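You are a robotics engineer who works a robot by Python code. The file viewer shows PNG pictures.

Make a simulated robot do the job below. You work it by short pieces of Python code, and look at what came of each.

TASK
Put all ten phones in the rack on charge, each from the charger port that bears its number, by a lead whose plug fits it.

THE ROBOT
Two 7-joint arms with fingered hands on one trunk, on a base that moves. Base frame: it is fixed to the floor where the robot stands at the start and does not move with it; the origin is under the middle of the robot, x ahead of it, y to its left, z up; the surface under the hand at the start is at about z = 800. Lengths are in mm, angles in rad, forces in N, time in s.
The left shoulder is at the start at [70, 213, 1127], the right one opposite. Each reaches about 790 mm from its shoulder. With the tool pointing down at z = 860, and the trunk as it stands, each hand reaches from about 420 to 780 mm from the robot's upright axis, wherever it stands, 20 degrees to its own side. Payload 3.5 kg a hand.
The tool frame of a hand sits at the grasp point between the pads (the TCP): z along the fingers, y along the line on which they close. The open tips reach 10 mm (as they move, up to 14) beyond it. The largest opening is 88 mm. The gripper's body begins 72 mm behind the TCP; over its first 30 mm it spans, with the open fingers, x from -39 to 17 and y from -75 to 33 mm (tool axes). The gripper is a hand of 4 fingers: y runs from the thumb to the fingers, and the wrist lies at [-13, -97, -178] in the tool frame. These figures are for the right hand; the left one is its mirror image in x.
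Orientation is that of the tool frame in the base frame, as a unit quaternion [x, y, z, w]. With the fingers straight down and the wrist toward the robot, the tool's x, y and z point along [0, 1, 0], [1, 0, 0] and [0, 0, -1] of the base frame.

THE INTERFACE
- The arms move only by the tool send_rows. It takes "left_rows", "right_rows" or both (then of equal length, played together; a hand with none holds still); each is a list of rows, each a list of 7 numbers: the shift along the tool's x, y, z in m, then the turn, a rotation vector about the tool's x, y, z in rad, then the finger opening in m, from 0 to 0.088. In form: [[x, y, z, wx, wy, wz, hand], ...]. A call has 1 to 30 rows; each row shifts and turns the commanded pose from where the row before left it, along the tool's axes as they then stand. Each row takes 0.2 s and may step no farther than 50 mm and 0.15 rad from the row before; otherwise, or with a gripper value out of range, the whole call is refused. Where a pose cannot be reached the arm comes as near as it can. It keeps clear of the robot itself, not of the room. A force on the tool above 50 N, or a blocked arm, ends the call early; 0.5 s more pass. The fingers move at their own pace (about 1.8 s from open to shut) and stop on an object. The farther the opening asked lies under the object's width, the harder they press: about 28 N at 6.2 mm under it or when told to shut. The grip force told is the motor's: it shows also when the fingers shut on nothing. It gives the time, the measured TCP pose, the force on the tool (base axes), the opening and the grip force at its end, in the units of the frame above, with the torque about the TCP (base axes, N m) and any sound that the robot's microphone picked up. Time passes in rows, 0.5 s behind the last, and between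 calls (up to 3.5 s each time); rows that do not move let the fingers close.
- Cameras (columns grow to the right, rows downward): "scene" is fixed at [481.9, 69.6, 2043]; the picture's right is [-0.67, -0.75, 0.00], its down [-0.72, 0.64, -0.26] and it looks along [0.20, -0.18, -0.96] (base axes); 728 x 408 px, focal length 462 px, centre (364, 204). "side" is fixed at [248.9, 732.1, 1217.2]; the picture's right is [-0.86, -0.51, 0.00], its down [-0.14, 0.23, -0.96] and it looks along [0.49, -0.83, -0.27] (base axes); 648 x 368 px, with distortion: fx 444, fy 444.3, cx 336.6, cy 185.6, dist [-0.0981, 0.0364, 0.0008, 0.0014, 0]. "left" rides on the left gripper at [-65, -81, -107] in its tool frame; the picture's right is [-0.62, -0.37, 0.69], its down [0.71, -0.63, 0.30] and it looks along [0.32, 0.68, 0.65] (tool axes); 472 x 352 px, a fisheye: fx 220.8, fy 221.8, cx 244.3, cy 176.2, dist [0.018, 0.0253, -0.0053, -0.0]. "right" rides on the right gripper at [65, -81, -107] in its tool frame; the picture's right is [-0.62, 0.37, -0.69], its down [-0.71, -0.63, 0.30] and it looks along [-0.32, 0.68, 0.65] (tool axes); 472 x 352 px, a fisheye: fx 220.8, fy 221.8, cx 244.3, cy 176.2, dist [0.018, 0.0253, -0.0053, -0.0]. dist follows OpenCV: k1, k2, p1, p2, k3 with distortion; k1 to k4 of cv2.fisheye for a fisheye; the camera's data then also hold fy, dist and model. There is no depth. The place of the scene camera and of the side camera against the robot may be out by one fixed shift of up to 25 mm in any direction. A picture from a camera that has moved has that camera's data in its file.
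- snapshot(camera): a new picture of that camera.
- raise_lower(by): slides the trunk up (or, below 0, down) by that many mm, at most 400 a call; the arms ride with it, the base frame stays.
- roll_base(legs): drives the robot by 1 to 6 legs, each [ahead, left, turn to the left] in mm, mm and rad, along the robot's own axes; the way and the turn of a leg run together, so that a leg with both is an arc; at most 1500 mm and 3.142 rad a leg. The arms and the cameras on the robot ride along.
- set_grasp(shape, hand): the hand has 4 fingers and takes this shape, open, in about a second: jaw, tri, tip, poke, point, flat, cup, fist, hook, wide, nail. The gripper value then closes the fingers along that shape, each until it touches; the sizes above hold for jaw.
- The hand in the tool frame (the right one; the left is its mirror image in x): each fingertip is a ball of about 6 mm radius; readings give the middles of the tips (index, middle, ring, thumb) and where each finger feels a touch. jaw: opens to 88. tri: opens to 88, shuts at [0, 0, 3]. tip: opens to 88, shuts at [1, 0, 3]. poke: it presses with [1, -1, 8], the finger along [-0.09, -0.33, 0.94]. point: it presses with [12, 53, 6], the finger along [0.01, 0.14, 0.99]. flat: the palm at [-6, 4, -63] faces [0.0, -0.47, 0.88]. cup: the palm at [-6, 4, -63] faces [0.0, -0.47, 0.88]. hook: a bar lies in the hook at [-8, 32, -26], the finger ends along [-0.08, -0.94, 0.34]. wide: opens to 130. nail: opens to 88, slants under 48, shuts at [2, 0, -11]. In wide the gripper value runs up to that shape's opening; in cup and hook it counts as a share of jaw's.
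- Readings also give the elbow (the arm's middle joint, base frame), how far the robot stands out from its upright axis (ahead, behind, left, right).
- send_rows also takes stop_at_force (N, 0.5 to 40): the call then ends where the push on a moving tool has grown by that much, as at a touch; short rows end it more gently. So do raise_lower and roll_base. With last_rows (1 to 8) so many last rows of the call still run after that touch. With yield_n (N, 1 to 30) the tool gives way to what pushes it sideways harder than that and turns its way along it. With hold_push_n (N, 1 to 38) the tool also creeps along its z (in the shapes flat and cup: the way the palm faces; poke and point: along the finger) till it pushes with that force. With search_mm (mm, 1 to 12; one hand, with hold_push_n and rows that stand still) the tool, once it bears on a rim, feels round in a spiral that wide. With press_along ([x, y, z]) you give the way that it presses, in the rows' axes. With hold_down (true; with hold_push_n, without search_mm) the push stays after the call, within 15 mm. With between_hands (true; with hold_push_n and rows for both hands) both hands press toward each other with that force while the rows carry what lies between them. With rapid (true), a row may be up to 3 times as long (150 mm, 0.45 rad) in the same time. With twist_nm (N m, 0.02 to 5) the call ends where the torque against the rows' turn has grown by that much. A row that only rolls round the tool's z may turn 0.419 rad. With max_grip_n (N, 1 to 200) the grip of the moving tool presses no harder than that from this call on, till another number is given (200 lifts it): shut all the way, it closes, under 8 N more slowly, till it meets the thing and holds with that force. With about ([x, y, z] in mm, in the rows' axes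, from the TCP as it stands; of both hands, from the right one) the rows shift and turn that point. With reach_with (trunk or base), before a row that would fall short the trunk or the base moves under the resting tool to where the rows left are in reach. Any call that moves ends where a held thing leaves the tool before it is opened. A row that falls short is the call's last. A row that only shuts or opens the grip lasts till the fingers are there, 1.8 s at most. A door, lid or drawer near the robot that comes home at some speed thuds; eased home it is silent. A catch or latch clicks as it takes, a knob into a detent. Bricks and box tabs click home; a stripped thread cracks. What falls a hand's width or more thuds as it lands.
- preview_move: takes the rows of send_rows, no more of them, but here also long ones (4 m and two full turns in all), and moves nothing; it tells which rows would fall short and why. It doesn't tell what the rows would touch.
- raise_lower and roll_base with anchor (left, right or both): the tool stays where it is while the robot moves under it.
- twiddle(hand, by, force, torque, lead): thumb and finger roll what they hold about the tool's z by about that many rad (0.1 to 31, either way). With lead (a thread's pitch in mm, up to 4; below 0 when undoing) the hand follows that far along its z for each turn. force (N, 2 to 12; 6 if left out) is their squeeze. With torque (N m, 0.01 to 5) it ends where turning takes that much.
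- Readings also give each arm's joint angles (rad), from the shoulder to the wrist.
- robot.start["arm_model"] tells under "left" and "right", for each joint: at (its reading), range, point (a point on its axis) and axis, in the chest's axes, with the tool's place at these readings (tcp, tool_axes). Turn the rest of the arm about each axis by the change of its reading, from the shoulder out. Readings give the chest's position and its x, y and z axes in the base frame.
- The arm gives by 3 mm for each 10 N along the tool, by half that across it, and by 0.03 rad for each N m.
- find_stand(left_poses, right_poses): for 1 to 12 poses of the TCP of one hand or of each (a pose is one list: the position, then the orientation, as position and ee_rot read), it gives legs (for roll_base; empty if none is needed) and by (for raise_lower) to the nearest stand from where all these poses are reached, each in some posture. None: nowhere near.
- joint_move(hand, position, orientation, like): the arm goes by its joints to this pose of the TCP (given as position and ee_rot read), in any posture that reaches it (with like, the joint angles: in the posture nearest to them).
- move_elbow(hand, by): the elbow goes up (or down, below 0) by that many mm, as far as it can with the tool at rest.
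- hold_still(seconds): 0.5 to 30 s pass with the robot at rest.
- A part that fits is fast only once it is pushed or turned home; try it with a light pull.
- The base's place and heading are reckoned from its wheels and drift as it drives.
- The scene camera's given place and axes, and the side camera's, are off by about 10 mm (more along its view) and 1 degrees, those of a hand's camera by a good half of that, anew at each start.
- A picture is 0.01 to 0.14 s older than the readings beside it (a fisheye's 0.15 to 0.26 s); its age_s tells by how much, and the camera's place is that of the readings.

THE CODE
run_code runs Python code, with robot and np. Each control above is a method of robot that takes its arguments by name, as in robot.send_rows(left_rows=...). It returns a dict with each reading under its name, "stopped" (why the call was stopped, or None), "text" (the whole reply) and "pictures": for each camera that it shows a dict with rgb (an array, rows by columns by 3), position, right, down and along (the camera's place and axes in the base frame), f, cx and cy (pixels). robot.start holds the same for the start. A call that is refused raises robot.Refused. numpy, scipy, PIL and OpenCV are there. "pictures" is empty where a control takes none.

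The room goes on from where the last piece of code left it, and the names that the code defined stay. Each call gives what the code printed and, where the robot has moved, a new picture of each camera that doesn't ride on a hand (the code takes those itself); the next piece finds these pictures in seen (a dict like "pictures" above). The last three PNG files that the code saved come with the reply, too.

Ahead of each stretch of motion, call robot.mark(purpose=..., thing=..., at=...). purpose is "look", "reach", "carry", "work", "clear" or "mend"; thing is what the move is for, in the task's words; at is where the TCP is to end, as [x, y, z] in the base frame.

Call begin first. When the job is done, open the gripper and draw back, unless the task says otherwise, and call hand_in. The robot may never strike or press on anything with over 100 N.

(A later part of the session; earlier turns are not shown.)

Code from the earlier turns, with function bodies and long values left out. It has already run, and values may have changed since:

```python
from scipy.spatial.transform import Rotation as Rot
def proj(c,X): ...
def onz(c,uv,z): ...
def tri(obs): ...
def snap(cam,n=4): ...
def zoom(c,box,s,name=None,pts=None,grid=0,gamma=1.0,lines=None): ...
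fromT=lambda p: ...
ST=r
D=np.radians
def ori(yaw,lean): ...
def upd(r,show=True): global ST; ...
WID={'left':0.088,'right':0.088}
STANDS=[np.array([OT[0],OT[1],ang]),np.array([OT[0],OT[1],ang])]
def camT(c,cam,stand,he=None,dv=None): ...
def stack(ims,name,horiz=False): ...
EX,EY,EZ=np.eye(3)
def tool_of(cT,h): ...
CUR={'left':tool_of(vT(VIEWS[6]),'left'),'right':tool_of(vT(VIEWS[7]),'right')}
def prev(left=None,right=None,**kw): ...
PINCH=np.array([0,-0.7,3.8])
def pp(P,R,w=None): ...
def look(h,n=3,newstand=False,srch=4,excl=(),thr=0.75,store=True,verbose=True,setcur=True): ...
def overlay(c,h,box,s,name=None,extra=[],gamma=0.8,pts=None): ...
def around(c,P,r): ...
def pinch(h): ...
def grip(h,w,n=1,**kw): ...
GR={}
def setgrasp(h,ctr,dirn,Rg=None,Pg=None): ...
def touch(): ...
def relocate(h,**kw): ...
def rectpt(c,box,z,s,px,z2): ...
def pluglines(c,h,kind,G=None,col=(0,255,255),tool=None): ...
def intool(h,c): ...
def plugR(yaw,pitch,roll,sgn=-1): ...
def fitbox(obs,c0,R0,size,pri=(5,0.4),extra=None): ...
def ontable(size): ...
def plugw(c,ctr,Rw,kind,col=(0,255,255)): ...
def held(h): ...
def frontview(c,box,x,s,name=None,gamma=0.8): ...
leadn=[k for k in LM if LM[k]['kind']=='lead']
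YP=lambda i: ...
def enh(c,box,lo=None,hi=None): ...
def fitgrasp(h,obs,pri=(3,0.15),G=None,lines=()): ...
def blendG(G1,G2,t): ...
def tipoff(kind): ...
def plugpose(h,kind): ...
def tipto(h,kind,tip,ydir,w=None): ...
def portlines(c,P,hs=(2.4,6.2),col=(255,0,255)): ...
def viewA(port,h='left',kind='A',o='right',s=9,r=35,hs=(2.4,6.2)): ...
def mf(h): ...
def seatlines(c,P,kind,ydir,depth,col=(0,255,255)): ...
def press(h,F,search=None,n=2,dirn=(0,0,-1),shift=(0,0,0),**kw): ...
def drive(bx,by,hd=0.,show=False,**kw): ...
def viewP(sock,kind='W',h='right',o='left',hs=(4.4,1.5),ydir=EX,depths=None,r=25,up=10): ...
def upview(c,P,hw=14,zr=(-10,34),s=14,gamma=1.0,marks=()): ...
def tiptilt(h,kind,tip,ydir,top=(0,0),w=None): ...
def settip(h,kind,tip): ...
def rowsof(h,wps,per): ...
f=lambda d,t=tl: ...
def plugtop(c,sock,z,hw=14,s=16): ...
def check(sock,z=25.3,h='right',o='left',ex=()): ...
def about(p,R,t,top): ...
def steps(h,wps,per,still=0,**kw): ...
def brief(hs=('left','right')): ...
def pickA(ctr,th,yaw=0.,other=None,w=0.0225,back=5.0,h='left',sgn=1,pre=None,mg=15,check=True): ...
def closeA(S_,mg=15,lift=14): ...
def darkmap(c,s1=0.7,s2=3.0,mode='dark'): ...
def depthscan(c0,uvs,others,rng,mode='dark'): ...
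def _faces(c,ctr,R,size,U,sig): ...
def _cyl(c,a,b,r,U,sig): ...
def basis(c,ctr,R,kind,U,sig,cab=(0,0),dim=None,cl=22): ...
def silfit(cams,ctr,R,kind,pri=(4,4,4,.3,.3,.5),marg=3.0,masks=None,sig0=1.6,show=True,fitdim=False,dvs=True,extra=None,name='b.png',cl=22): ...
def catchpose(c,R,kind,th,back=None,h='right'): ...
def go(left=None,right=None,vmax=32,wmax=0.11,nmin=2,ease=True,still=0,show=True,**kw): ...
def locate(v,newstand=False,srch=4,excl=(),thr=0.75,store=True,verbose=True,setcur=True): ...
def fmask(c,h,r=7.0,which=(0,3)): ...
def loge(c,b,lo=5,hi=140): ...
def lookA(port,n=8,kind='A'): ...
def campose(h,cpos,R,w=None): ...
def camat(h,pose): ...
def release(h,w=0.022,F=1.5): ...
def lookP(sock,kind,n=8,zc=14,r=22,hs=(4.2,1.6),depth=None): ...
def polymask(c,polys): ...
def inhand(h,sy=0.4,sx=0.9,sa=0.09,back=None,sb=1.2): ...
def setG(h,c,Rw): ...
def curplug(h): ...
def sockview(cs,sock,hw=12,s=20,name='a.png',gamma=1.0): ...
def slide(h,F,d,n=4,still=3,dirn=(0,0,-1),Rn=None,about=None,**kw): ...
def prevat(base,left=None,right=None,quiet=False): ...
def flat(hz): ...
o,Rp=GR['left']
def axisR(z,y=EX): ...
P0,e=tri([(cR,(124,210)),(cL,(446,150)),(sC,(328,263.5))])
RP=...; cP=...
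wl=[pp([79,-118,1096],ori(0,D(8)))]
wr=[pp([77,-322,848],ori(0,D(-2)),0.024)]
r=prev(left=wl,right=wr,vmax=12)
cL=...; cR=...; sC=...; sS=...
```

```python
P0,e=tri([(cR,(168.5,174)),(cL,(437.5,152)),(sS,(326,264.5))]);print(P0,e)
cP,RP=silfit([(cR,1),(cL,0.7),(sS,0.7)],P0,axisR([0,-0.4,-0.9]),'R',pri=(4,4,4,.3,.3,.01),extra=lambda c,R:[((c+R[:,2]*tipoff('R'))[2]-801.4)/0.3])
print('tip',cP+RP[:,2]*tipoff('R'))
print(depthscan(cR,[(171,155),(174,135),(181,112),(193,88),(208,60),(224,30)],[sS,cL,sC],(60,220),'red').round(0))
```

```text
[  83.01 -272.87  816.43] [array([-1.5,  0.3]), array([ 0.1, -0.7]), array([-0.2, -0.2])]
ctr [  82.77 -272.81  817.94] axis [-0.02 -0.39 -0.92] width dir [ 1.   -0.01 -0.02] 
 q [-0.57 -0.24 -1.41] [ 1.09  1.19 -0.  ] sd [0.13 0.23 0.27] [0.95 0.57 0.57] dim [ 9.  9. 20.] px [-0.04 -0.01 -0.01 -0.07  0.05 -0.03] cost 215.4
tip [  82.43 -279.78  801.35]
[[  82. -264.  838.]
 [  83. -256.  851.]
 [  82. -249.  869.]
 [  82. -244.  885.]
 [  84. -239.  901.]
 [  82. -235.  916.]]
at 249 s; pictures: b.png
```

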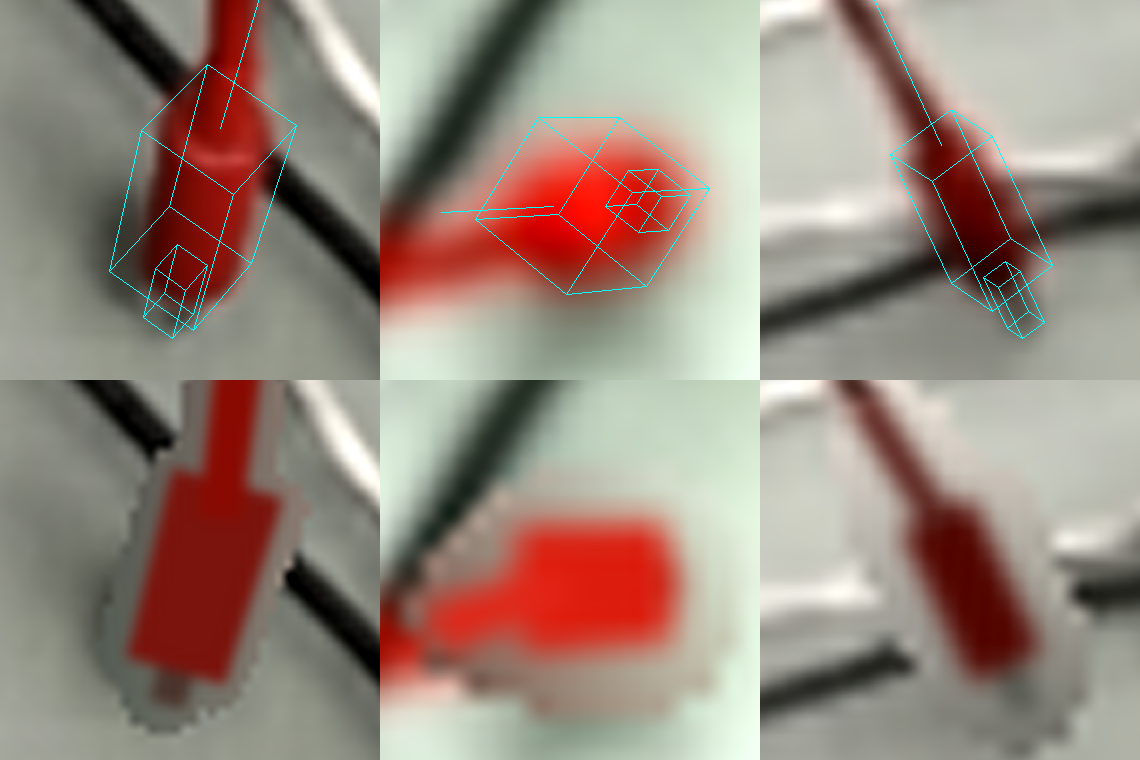

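```python
Rt=ori(0,D(-5));Pg=cP-RP[:,2]*4.0+[-1.6,0,0]
go(right=[pp(Pg+[0,-20,6],Rt,0.023),pp(Pg,Rt,0.022)],vmax=12,wmax=0.05,still=1)
cR=look('right',6,excl=leadn,store=False);sS=camT(snap('side',5),'side',STANDS[0]);cL=look('left',4,excl=leadn,store=False,verbose=False)
c2,R2=silfit([(cR,1),(sS,0.5)],cP,RP,'R',pri=(.8,.8,.8,.04,.04,.01),masks=[fmask(cR,'right',which=(0,1,3)),fmask(sS,'right',which=(0,1,3))],extra=lambda c,R:[((c+R[:,2]*tipoff('R'))[2]-801.35)/0.2])
print('pinch in plug frame',R2.T@(pinch('right')-c2),ST['right_fingertips'])
b=around(cR,Pg,30);b2=around(sS,Pg,22)
stack([zoom(enh(cR,b),b,9,grid=10),overlay(enh(cR,b),'right',b,9,extra=plugw(cR,c2,R2,'R'),pts=proj(cR,[pinch('right')])),overlay(enh(sS,b2),'right',b2,12,extra=plugw(sS,c2,R2,'R'))],'a.png',True)
```

```text
t 251.2 stopped: None []
  right T [  80.6 -273.9  826.4] F [ 0.3 -0.3 -0.1] w 23.7 g 0.2 q [ 2.02 -0.29  0.92  1.95  1.13  0.35  0.59] 
right n 16 inl 16 med 0.23 dv [ 0.61 -0.77 -0.91] [-1.65 -1.61  1.14] sd [0.33 0.32 0.34]
  pinch at [  81.07 -273.91  822.11] was [  81.25 -271.26  821.63] dR [-2.4   3.04 -1.26]
ctr [  82.57 -272.28  817.73] axis [-0.   -0.41 -0.91] width dir [ 1. -0. -0.] 
 q [ 0.58 -0.2  -0.01] [-0.98 -1.23  0.  ] sd [0.16 0.26 0.24] [1.11 0.69 0.57] dim [ 8.99  9.   20.  ] px [ 0.02  0.   -0.    0.  ] cost 75.7
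pinch in plug frame [-3.28 -1.51 -3.33] [[7.3, 16.7, 4.0], [-6.6, 17.0, 3.6], [-21.1, -6.0, -47.2], [-0.4, -18.3, 1.7]]
at 251 s; pictures: scene, side, b.png, a.png
```

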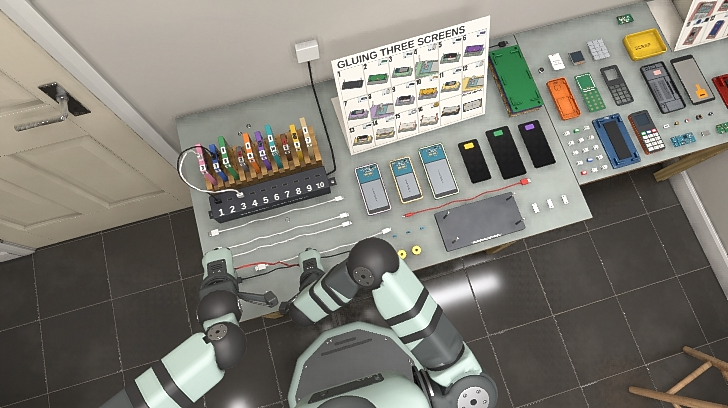

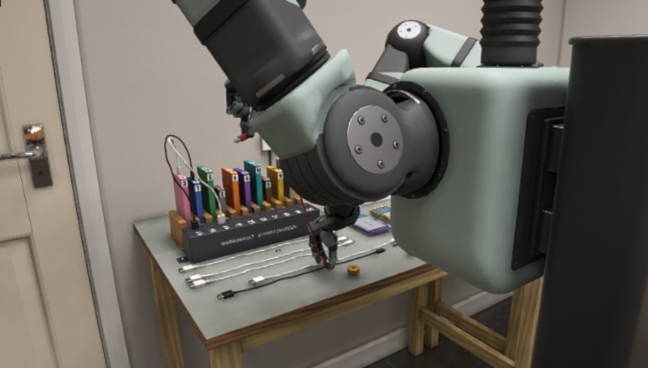

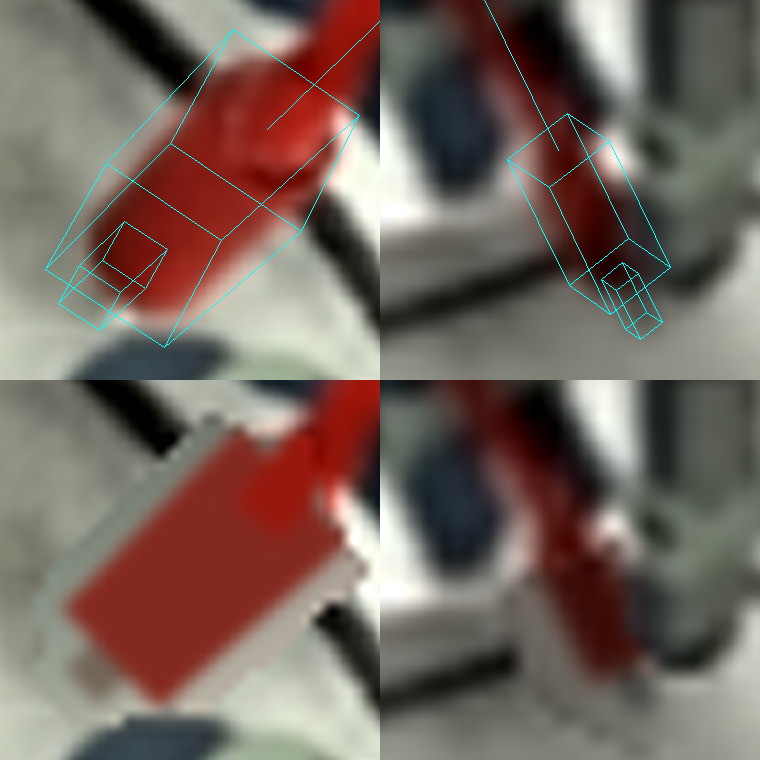

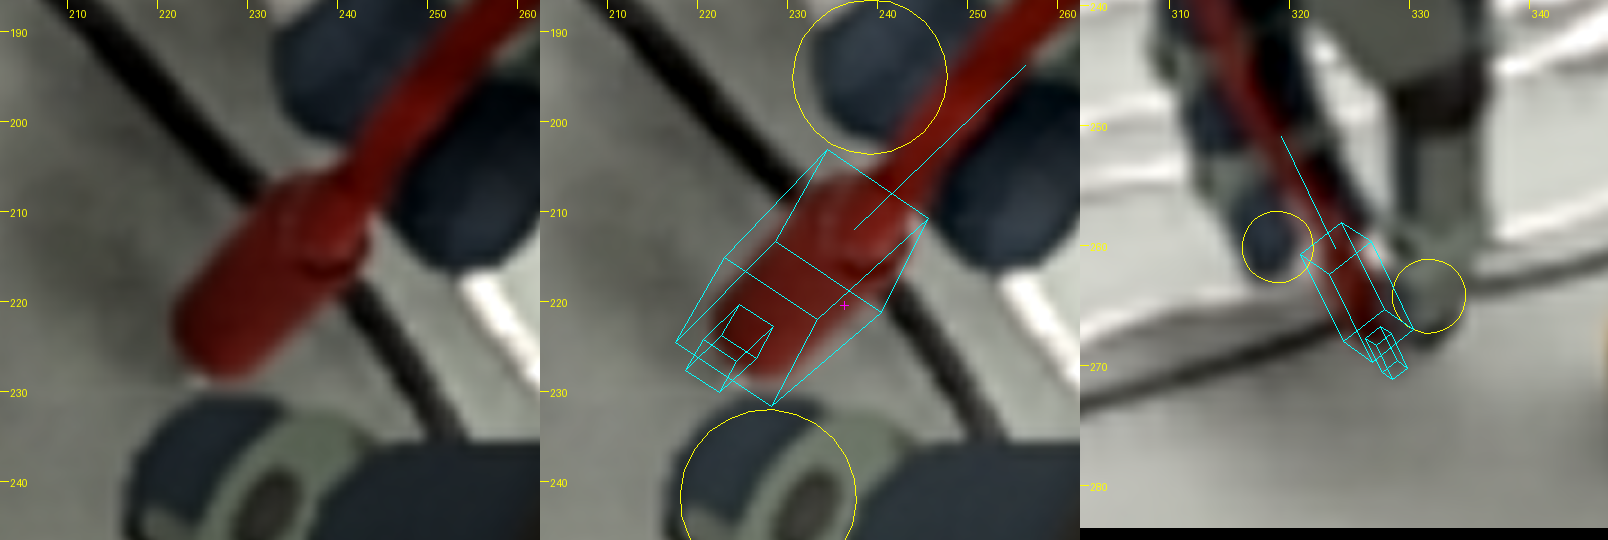

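```python
p,R=CUR['right'];d=R2@np.array([3.3,0,-0.8]);s=R.T@d/1000
r=robot.send_rows(right_rows=[[*map(float,s),0,0,0,0.022],[0,0,0,0,0,0,0.022],[0,0,0,0,0,0,0.],[0,0,0,0,0,0,0.],[0,0,0,0,0,0,0.],[0,0,0,0,0,0,0.]],max_grip_n=6);WID['right']=0.;upd(r,False);brief(['right']);print(ST['right_fingertips'])
CUR['right']=(p+d,R);setG('right',c2,R2)
cR=look('right',6,excl=leadn,store=False);sS=camT(snap('side',4),'side',STANDS[0])
b=around(cR,Pg,28);b2=around(sS,Pg,22)
stack([zoom(enh(cR,b),b,10,grid=10),overlay(enh(cR,b),'right',b,10,extra=pluglines(cR,'right','R'),pts=proj(cR,[pinch('right')])),zoom(enh(sS,b2),b2,12,lines=pluglines(sS,'right','R'))],'a.png',True)
```

```text
t 253.7 stopped: None []
  right T [  81.  -270.   826.9] F [-0.1  0.2  0.3] w 4.1 g 4.3 q [ 1.98 -0.28  0.94  1.92  1.17  0.36  0.58]  [[3.0, 2.4, 0.8], [-5.2, 3.9, 3.3], -, [-1.1, -4.5, 1.9]]
[[7.1, 4.8, 3.4], [-7.9, 5.9, 3.4], [-21.0, -4.6, -51.6], [0.2, -8.6, 1.9]]
right n 16 inl 16 med 0.25 dv [ 1.32  0.75 -0.92] [-0.66 -0.62  2.4 ] sd [0.34 0.32 0.34]
  pinch at [  81.08 -268.68  821.21] was [  81.07 -270.57  821.5 ] dR [1.05 0.22 1.02]
at 254 s; pictures: scene, side, a.png
```

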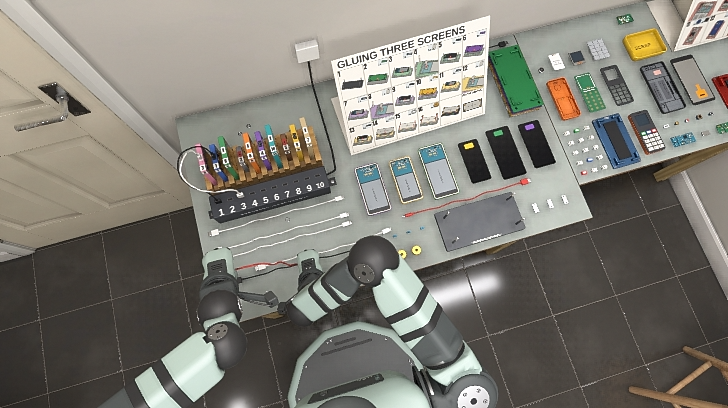

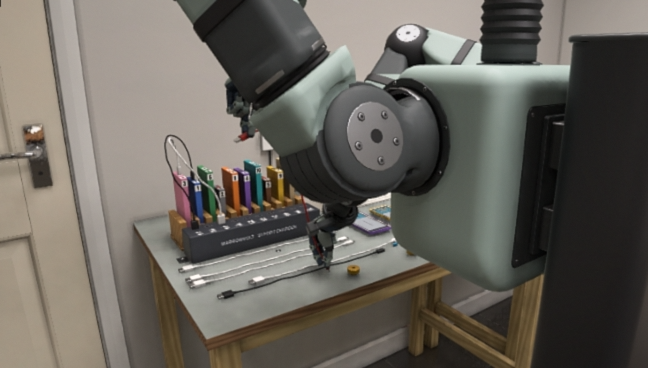

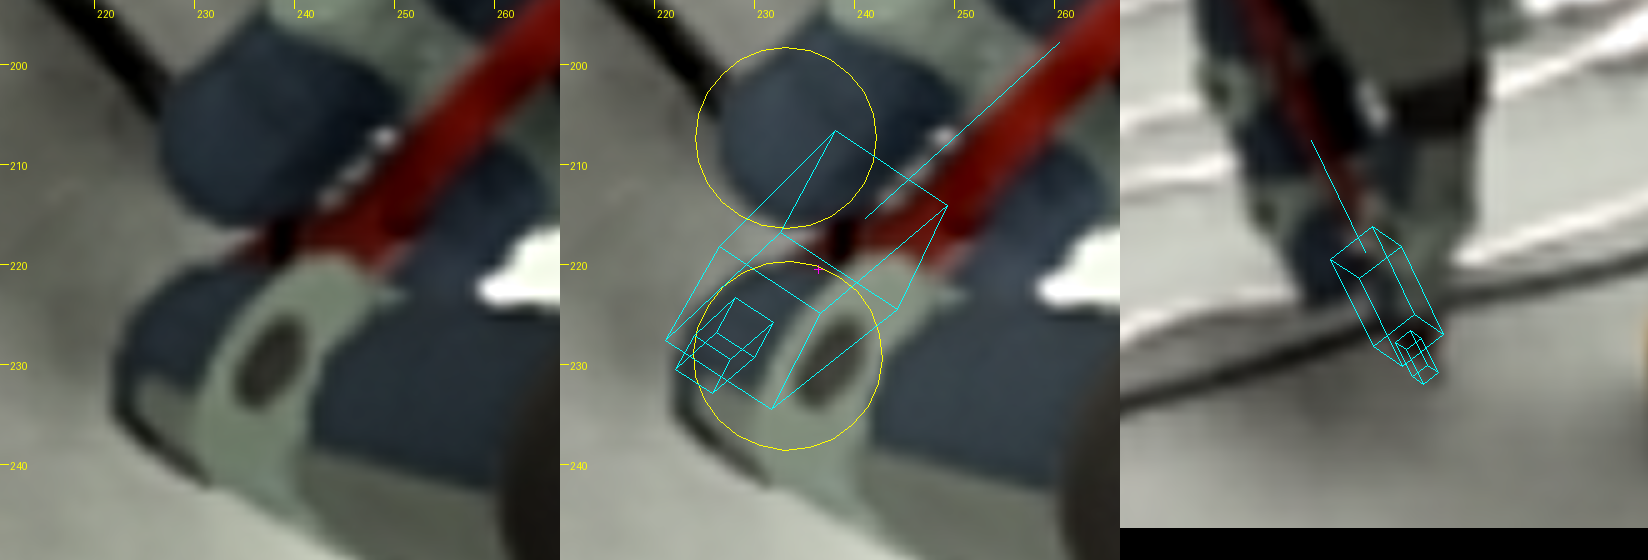

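```python
r=press('right',3,n=5,dirn=curplug('right')[1][:,2],max_grip_n=12);print(ST['right_fingertips'])
cR=look('right',6,excl=leadn,store=False);sS=camT(snap('side',4),'side',STANDS[0])
b=around(cR,Pg,28);b2=around(sS,Pg,22)
stack([zoom(enh(cR,b),b,10,grid=10),overlay(enh(cR,b),'right',b,10,extra=pluglines(cR,'right','R'),pts=proj(cR,[pinch('right')])),zoom(enh(sS,b2),b2,12,lines=pluglines(sS,'right','R'))],'a.png',True)
```

```text
t 255.3 stopped: None []
  right T [  79.8 -271.3  827. ] F [ 0.4 -0.   2.7] w 2.6 g 11.8 q [ 1.98 -0.28  0.94  1.92  1.17  0.36  0.58]  [[4.1, 2.0, 0.1], [-4.6, 4.8, 3.6], -, [1.4, -2.2, 1.9]]
moved [-1.16 -1.25  0.1 ] meanF [ 0.42 -0.    2.7 ] right_touch: [[4.1, 2.0, 0.1], [-4.6, 4.8, 3.6], -, [1.4, -2.2, 1.9]]
[[6.9, 1.8, 2.0], [-6.1, 6.9, 4.5], [-20.7, -4.2, -55.1], [2.4, -5.8, 1.2]]
right n 16 inl 15 med 0.24 dv [0.78 0.34 0.07] [-0.52 -1.01  2.02] sd [0.34 0.32 0.34]
  pinch at [  80.53 -269.33  820.81] was [  79.92 -269.93  821.31] dR [-0.23  0.08 -0.01]
at 255 s; pictures: scene, side, a.png
```

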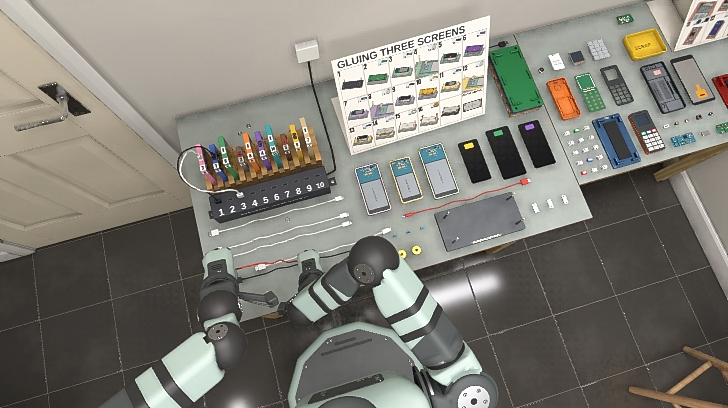

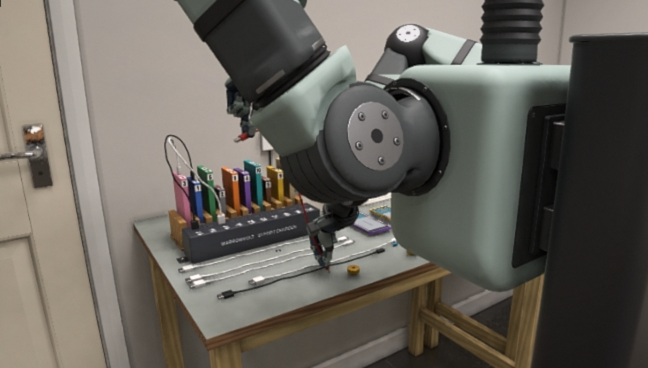

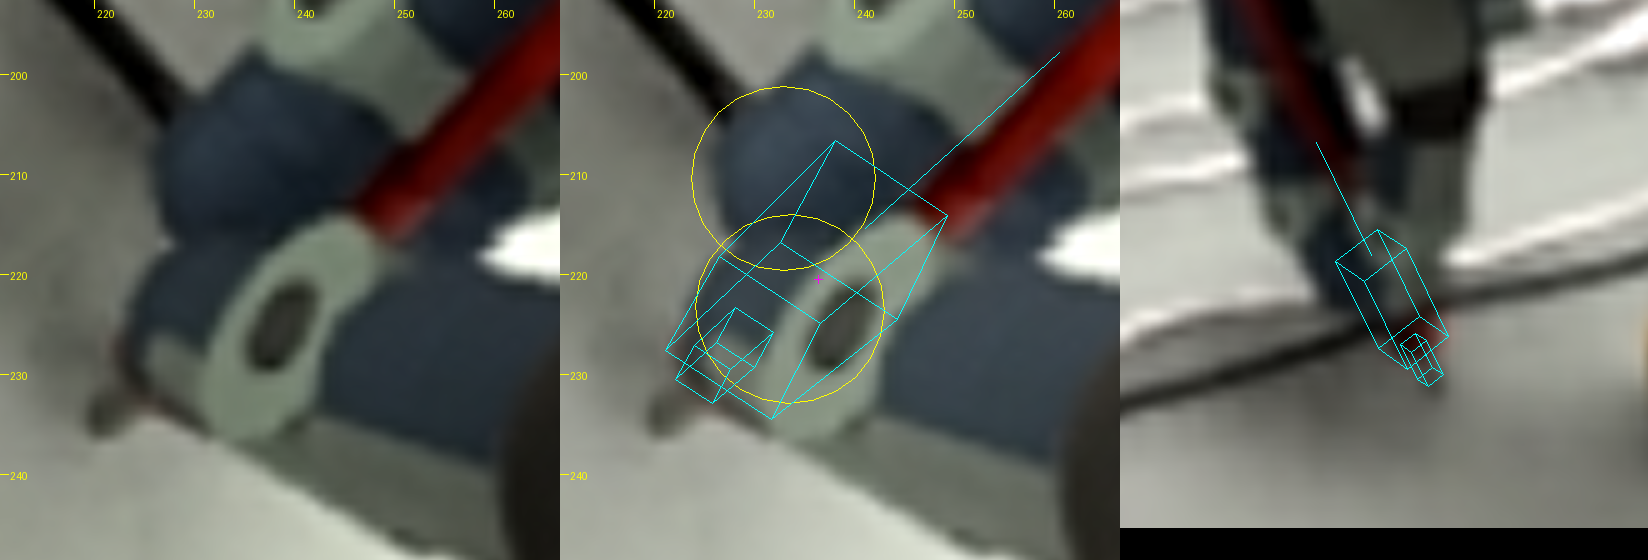

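```python
p,R=CUR['right'];tip=onz(cR,(220.3,234.6),801.6)[0];g=p+R@np.array([-0.8,1.7,2.0]);ax=(tip-g)/np.linalg.norm(tip-g)
print('tip',tip,'g',g,'len',np.linalg.norm(tip-g),'axis',ax,'in tool',R.T@ax, proj(sS,tip),proj(cR,[g-ax*8,g-ax*16,g-ax*24]))
cL=look('left',8,excl=leadn,store=False,verbose=False);sS=camT(snap('side',10),'side',STANDS[0]);cR=look('right',10,excl=leadn,store=False,verbose=False)
c3=tip-ax*tipoff('R');R3=axisR(ax)
ims=[]
for c,r in((cR,26),(sS,14),(cL,14)):
    b=around(c,c3,r);e=loge(c,0,10,220);ims.append(stack([zoom(e,b,240/r,gamma=1.2,grid=5),zoom(e,b,240/r,gamma=1.2,lines=plugw(c,c3,R3,'R'))],None))
stack(ims,'a.png',True)
```

```text
tip [  75.7 -276.1  801.6] g [  82.94 -269.97  822.66] len 23.099423356033437 axis [-0.31 -0.27 -0.91] in tool [-0.18 -0.31  0.93] [[329.19 272.  ]] [[248.17 211.64]
 [256.42 204.71]
 [265.12 197.35]]
at 255 s; pictures: a.png
```

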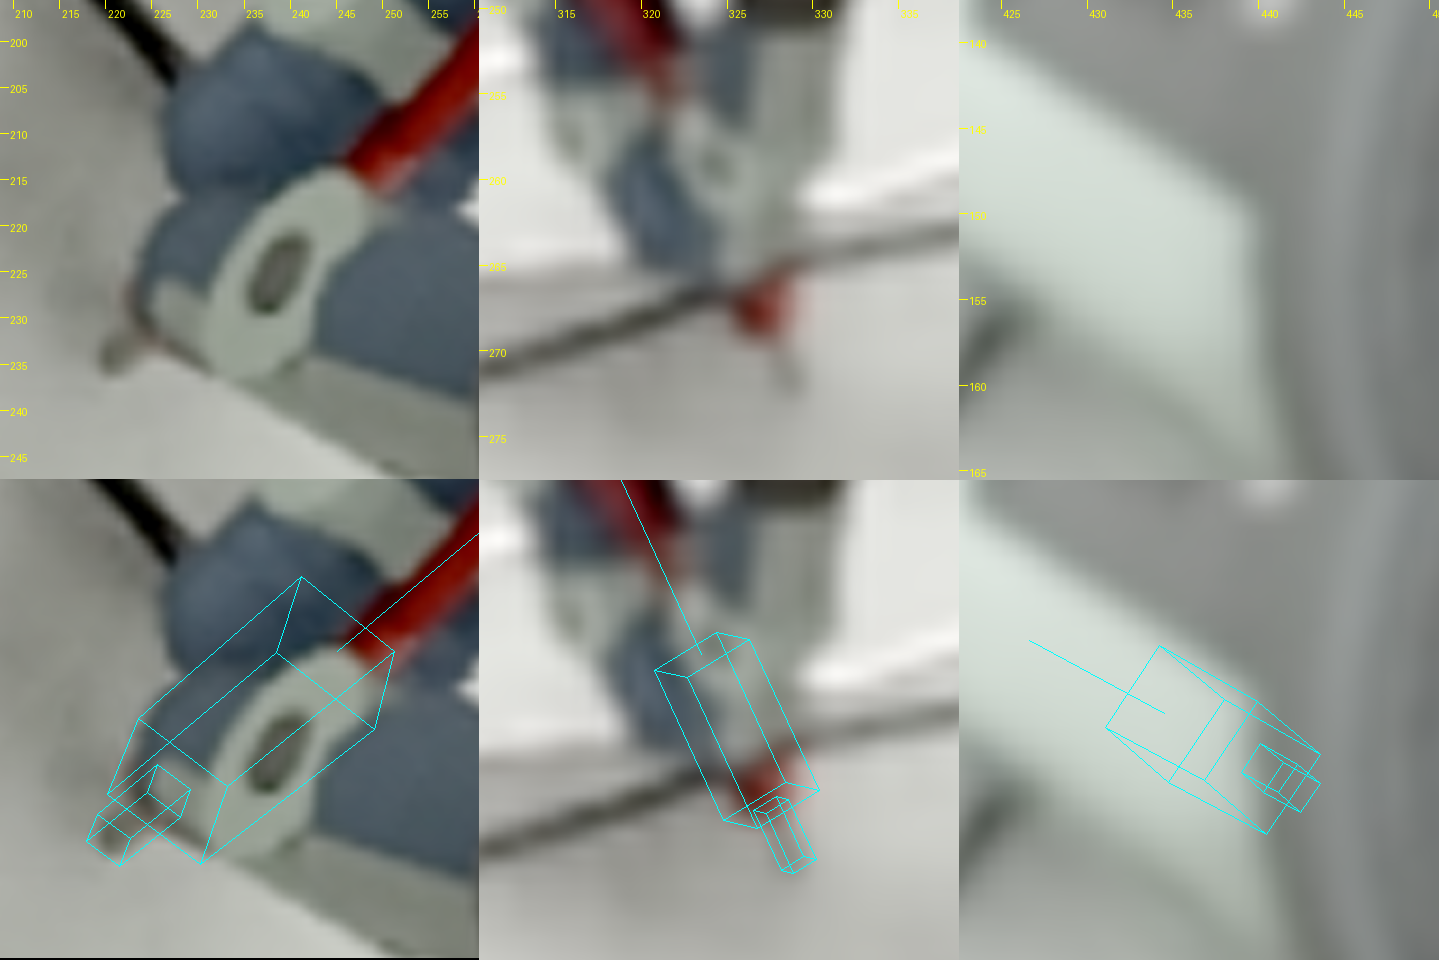

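```python
def Ry(a): return Rot.from_euler('y',a).as_matrix()
setG('right',c3,R3)
Rn=Ry(D(-8))@ori(0,D(-6));print(Rn[:,2])
gt=np.array([-0.8,1.7,2.0]);pin_new=np.r_[tip[:2],g[2]]+Rn@(PINCH-gt);d=pin_new-pinch('right');d[2]=0;print(d)
robot.mark(purpose='work',thing='round plug of the red lead, stood upright in the fingers',at=fromT(pin_new).tolist())
r=slide('right',4,d,n=8,still=3,Rn=Rn,max_grip_n=8);print(ST['right_fingertips'])
def rview(tipxy=None):
    global cR,sS
    sS=camT(snap('side',8),'side',STANDS[0]);cR=look('right',8,excl=leadn,store=False,verbose=False)
    p,R=CUR['right'];g=p+R@gt;t=np.r_[tipxy,801.6];ax=(t-g)/np.linalg.norm(t-g);c3=t-ax*tipoff('R');R3=axisR(ax);ims=[]
    print('g',g,'axis',ax,'in tool',R.T@ax,'len',np.linalg.norm(t-g))
    for c,r in((cR,26),(sS,14)):
        b=around(c,c3,r);e=loge(c,0,10,220);ims.append(stack([zoom(e,b,240/r,gamma=1.2,grid=5),zoom(e,b,240/r,gamma=1.2,lines=plugw(c,c3,R3,'R'))],None))
    stack(ims,'a.png',True);return c3,R3
c3,R3=rview(tip[:2])
```

```text
[ 0.14 -0.1  -0.98]
[-6.98 -6.21  0.  ]
t 257.7 stopped: None []
  right T [  74.1 -276.4  824.8] F [0.8 0.9 3.9] w 1.7 g 8.6 q [ 1.97 -0.4   0.9   1.99  1.3   0.47  0.82]  [[3.6, 3.7, 9.0], [-3.0, 5.2, 5.1], -, [1.4, -0.4, 2.1]]
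moved [-5.73 -5.09 -2.2 ] meanF [0.78 0.89 3.9 ]
[[6.9, 3.8, 1.4], [-7.2, 6.9, 4.8], [-20.7, -4.2, -55.1], [3.6, -4.6, 1.0]]
g [  76.66 -275.34  822.91] axis [-0.05 -0.04 -1.  ] in tool [ 0.07 -0.19  0.98] len 21.34799520408902
at 258 s; pictures: scene, side, a.png
```

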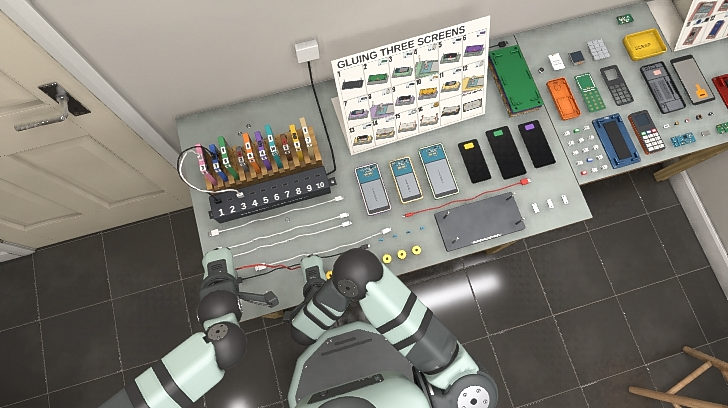

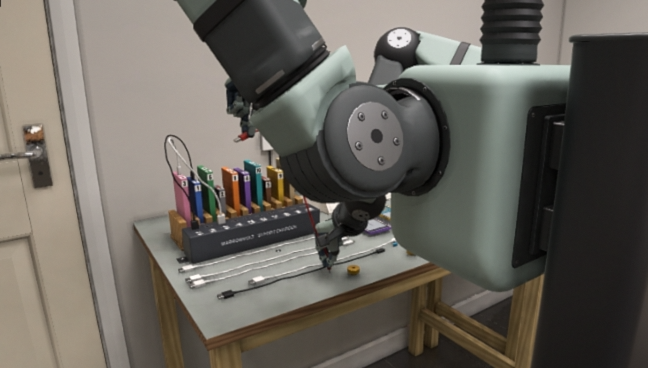

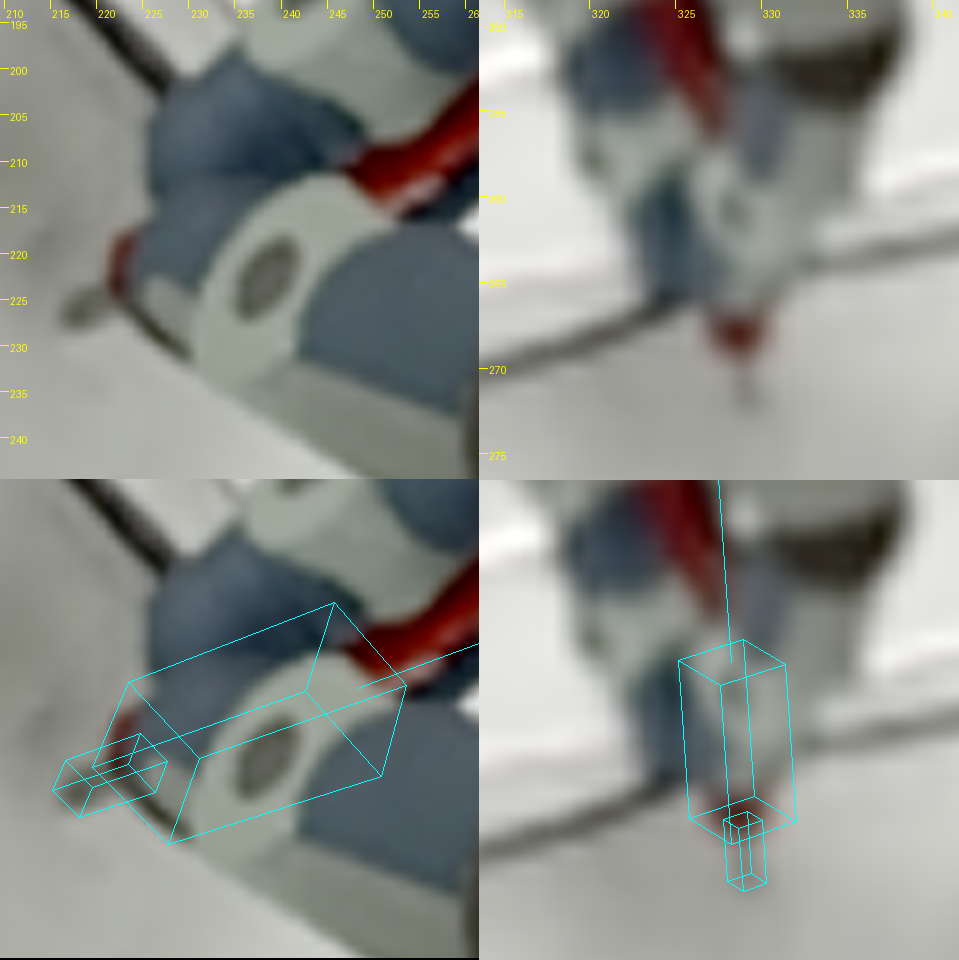

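```python
r=press('right',13,n=7,shift=(-0.8,-0.6,0),max_grip_n=18);print(ST['right_fingertips'])
c3,R3=rview(tip[:2])
```

```text
t 259.2 stopped: stopped in row 6 (right hand): the held thing left the tool; the commanded pose is now the measured one []
  right T [  71.2 -277.8  815.2] F [-0.4  0.3  1.8] w 0.0 g 12.2 q [ 1.93 -0.39  0.9   1.97  1.33  0.5   0.81] 
moved [-2.86 -1.43 -9.6 ] meanF [-0.38  0.28  1.83] None
[[5.8, 1.3, 2.0], [-8.5, -5.8, -1.8], [-21.2, -2.9, -55.9], [0.9, 6.0, -1.9]]
g [  75.53 -276.56  812.89] axis [ 0.02  0.04 -1.  ] in tool [ 0.15 -0.12  0.98] len 11.299531353283092
at 260 s; pictures: scene, side, a.png
```

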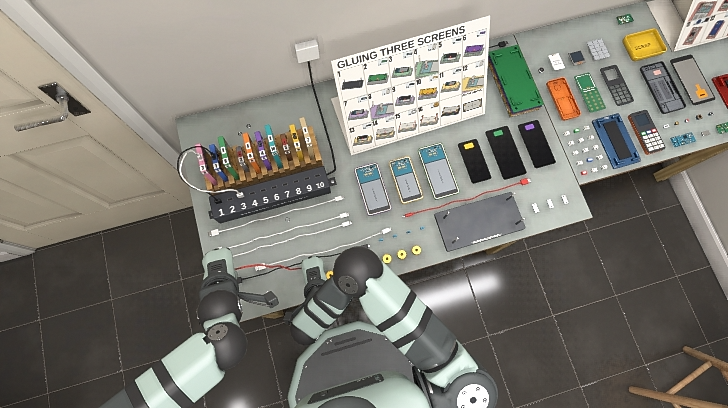

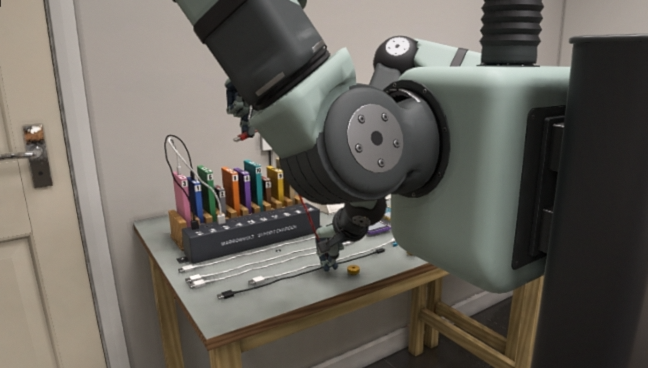

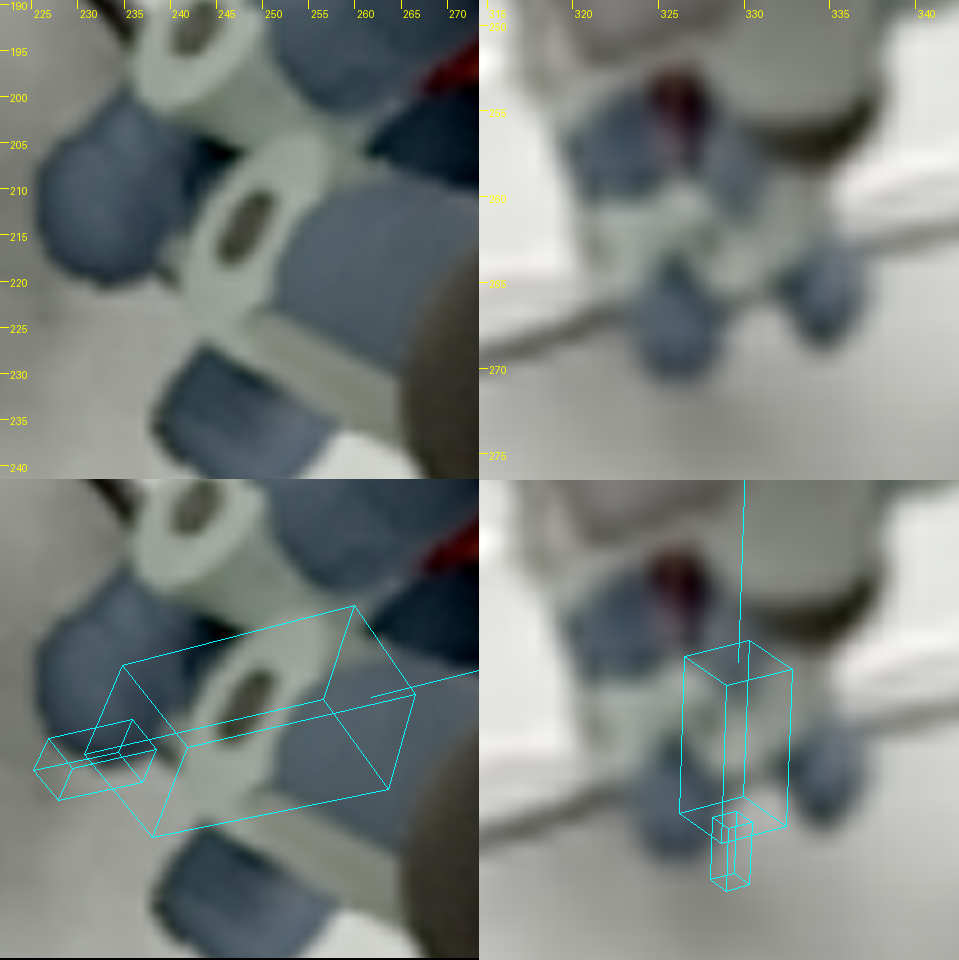

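```python
cL=look('left',6,excl=leadn,store=False,verbose=False);sC=camT(snap('scene',6),'scene',STANDS[0])
stack([zoom(loge(cR,0,8,220),(170,100,400,290),3.2,grid=20,gamma=1.2),zoom(sS,(295,205,365,285),7.6,grid=10)],'a.png',True)
stack([zoom(cL,(340,100,472,200),6,grid=20),zoom(sC,(270,235,350,295),10,grid=10)],'b.png',True)
```

```text
at 260 s; pictures: a.png, b.png
```

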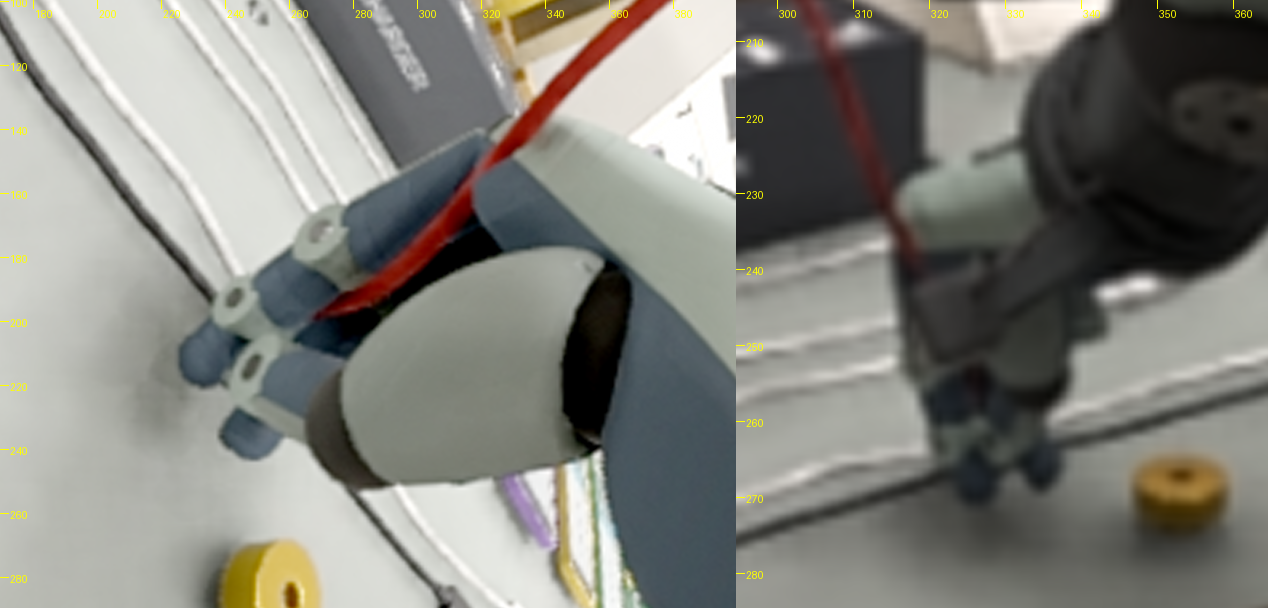

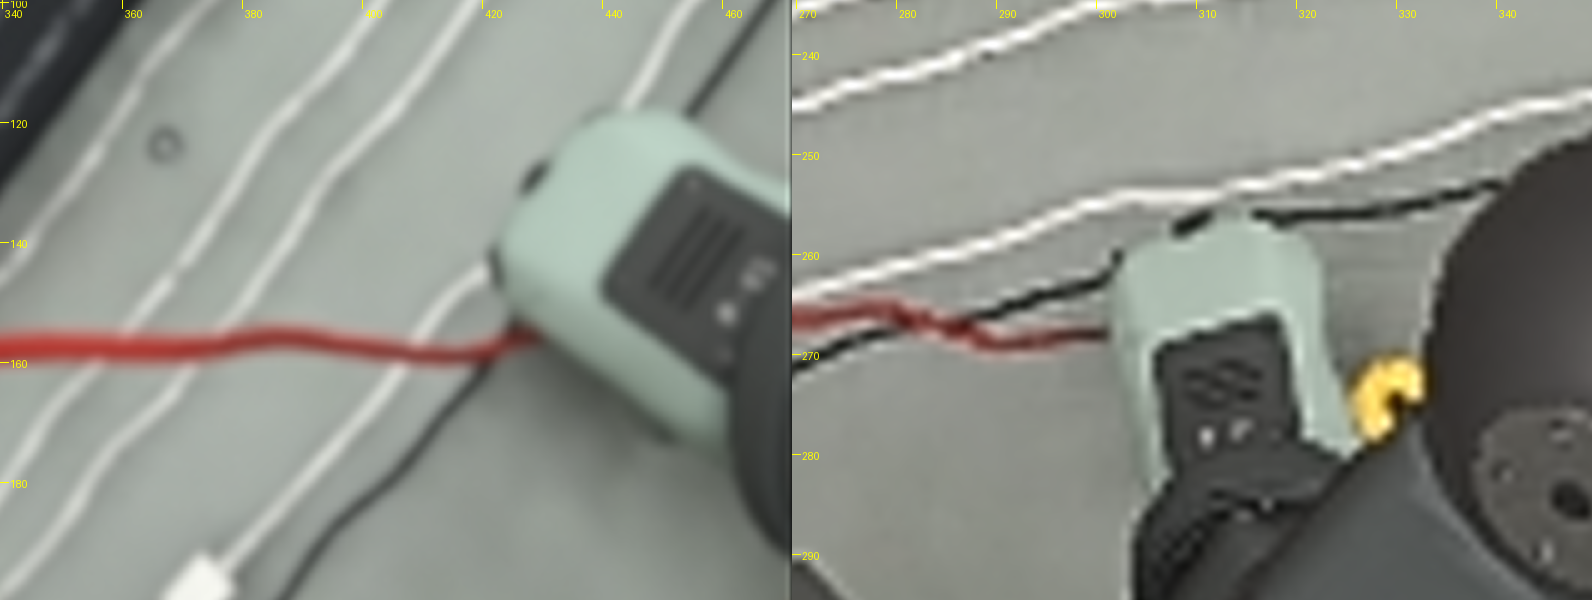

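```python
robot.mark(purpose='mend',thing='round plug of the red lead, slipped behind the fingers',at=fromT([76,-300,835]).tolist())
go(right=[pp(pinch('right')+[0,0,12],ori(0,D(-4)),0.02)],vmax=8,still=2)
r=robot.set_grasp(shape='tip',hand='right');upd(r,False);WID['right']=0.088;brief();print(ST['right_fingertips'])
cR=look('right',6,excl=leadn,store=False);sS=camT(snap('side',6),'side',STANDS[0])
stack([zoom(loge(cR,0,8,220),(150,100,380,290),3.2,grid=20,gamma=1.2),zoom(sS,(295,205,365,285),7.6,grid=10)],'a.png',True)
```

```text
t 261.1 stopped: None []
  right T [  71.9 -277.   828.3] F [ 0.1 -0.1  0. ] w 29.4 g 0.0 q [ 1.97 -0.24  0.96  1.99  1.21  0.41  0.62]  [[3.3, 34.8, -16.9], [-1.9, 37.7, -13.5], -, -]
t 262.1 stopped: None []
  left T [  79.1 -122.6 1099.7] F [-0.6  0.8  0. ] w 13.6 g 7.2 q [ 2.82  0.56  0.99  2.28  1.19 -0.24 -0.05]  [[-0.5, 7.0, 3.2], -, -, [-0.8, -9.4, 1.6]]
  right T [  71.9 -277.   828.3] F [0.7 0.4 0.5] w 80.2 g 0.1 q [ 1.97 -0.24  0.96  1.99  1.21  0.41  0.62] 
[[1.0, 46.4, 3.9], [-7.4, -4.0, -36.6], [-20.3, -6.2, -46.6], [-0.6, -50.8, 0.9]]
right n 13 inl 12 med 0.2 dv [ 0.5   1.1  -0.31] [-0.27  0.31  1.88] sd [0.52 0.41 0.44]
  pinch at [  73.01 -276.16  823.37] was [  73.41 -275.97  822.7 ] dR [-0.34 -3.09 -0.75]
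at 262 s; pictures: scene, side, a.png
```

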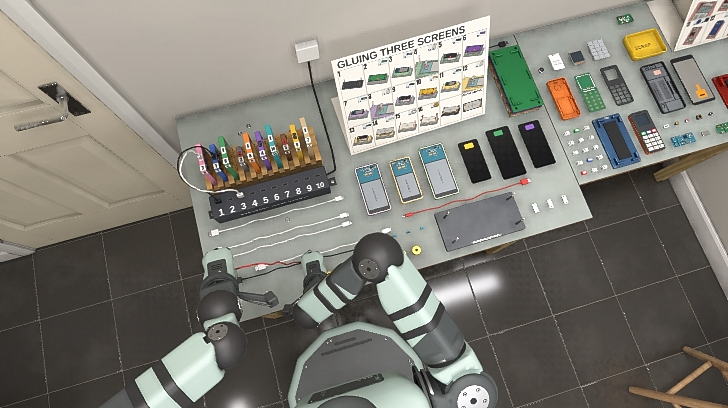

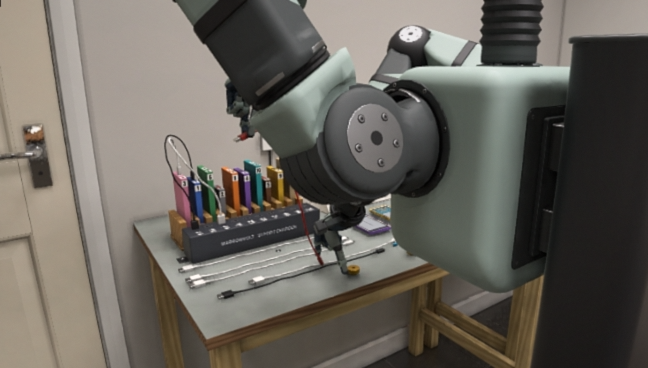

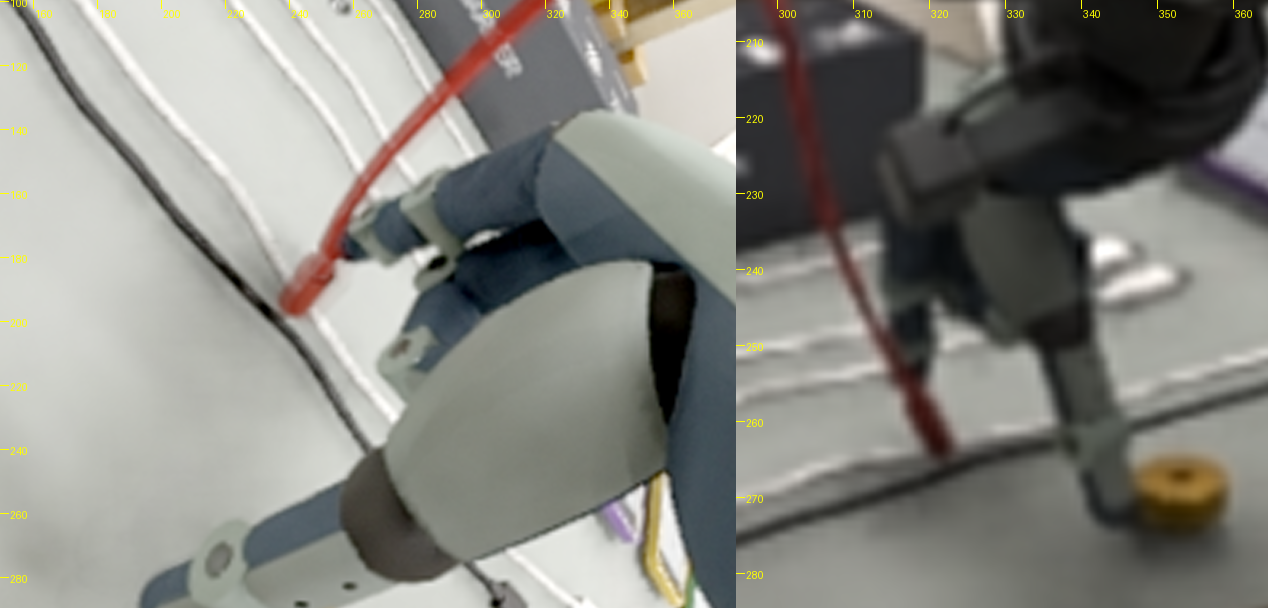

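```python
r=robot.hold_still(seconds=0.5);upd(r,False)
cR=look('right',6,excl=leadn,store=False);sS=camT(snap('side',6),'side',STANDS[0]);cL=look('left',4,excl=leadn,store=False,verbose=False)
P0,e=tri([(cR,(245,189)),(sS,(319.5,261))]);print(P0,e)
cP,RP=silfit([(cR,1),(sS,0.7)],P0,axisR([0,-0.4,-0.9]),'R',pri=(4,4,4,.3,.3,.01),masks=[fmask(cR,'right',r=6),None],extra=lambda c,R:[((c+R[:,2]*tipoff('R'))[2]-801.4)/0.3])
print('tip',cP+RP[:,2]*tipoff('R'))
stack([zoom(loge(cR,0,8,220),(150,100,380,290),3.2,grid=20,gamma=1.2),zoom(sS,(295,205,365,285),7.6,grid=10)],'a.png',True)
```

```text
right n 14 inl 13 med 0.25 dv [ 0.45  1.17 -0.52] [-0.65 -0.41  1.83] sd [0.53 0.41 0.44]
  pinch at [  73.04 -276.09  823.22] was [  73.01 -276.16  823.37] dR [-0.01 -0.74 -0.01]
[ 109.84 -276.11  812.23] [array([-0.5, -1.4]), array([ 0.6, -0. ])]
ctr [ 102.37 -271.24  817.34] axis [ 0.06 -0.43 -0.9 ] width dir [1.   0.03 0.06] 
 q [ 2.38 -7.47 -6.65] [-3.69 -1.35  0.  ] sd [0.13 0.36 0.34] [0.85 0.43 0.57] dim [ 8.99  9.   20.  ] px [ 0.03  0.   -0.04  0.01] cost 176.5
tip [ 103.53 -278.92  801.1 ]
at 263 s; pictures: scene, side, b.png, a.png
```

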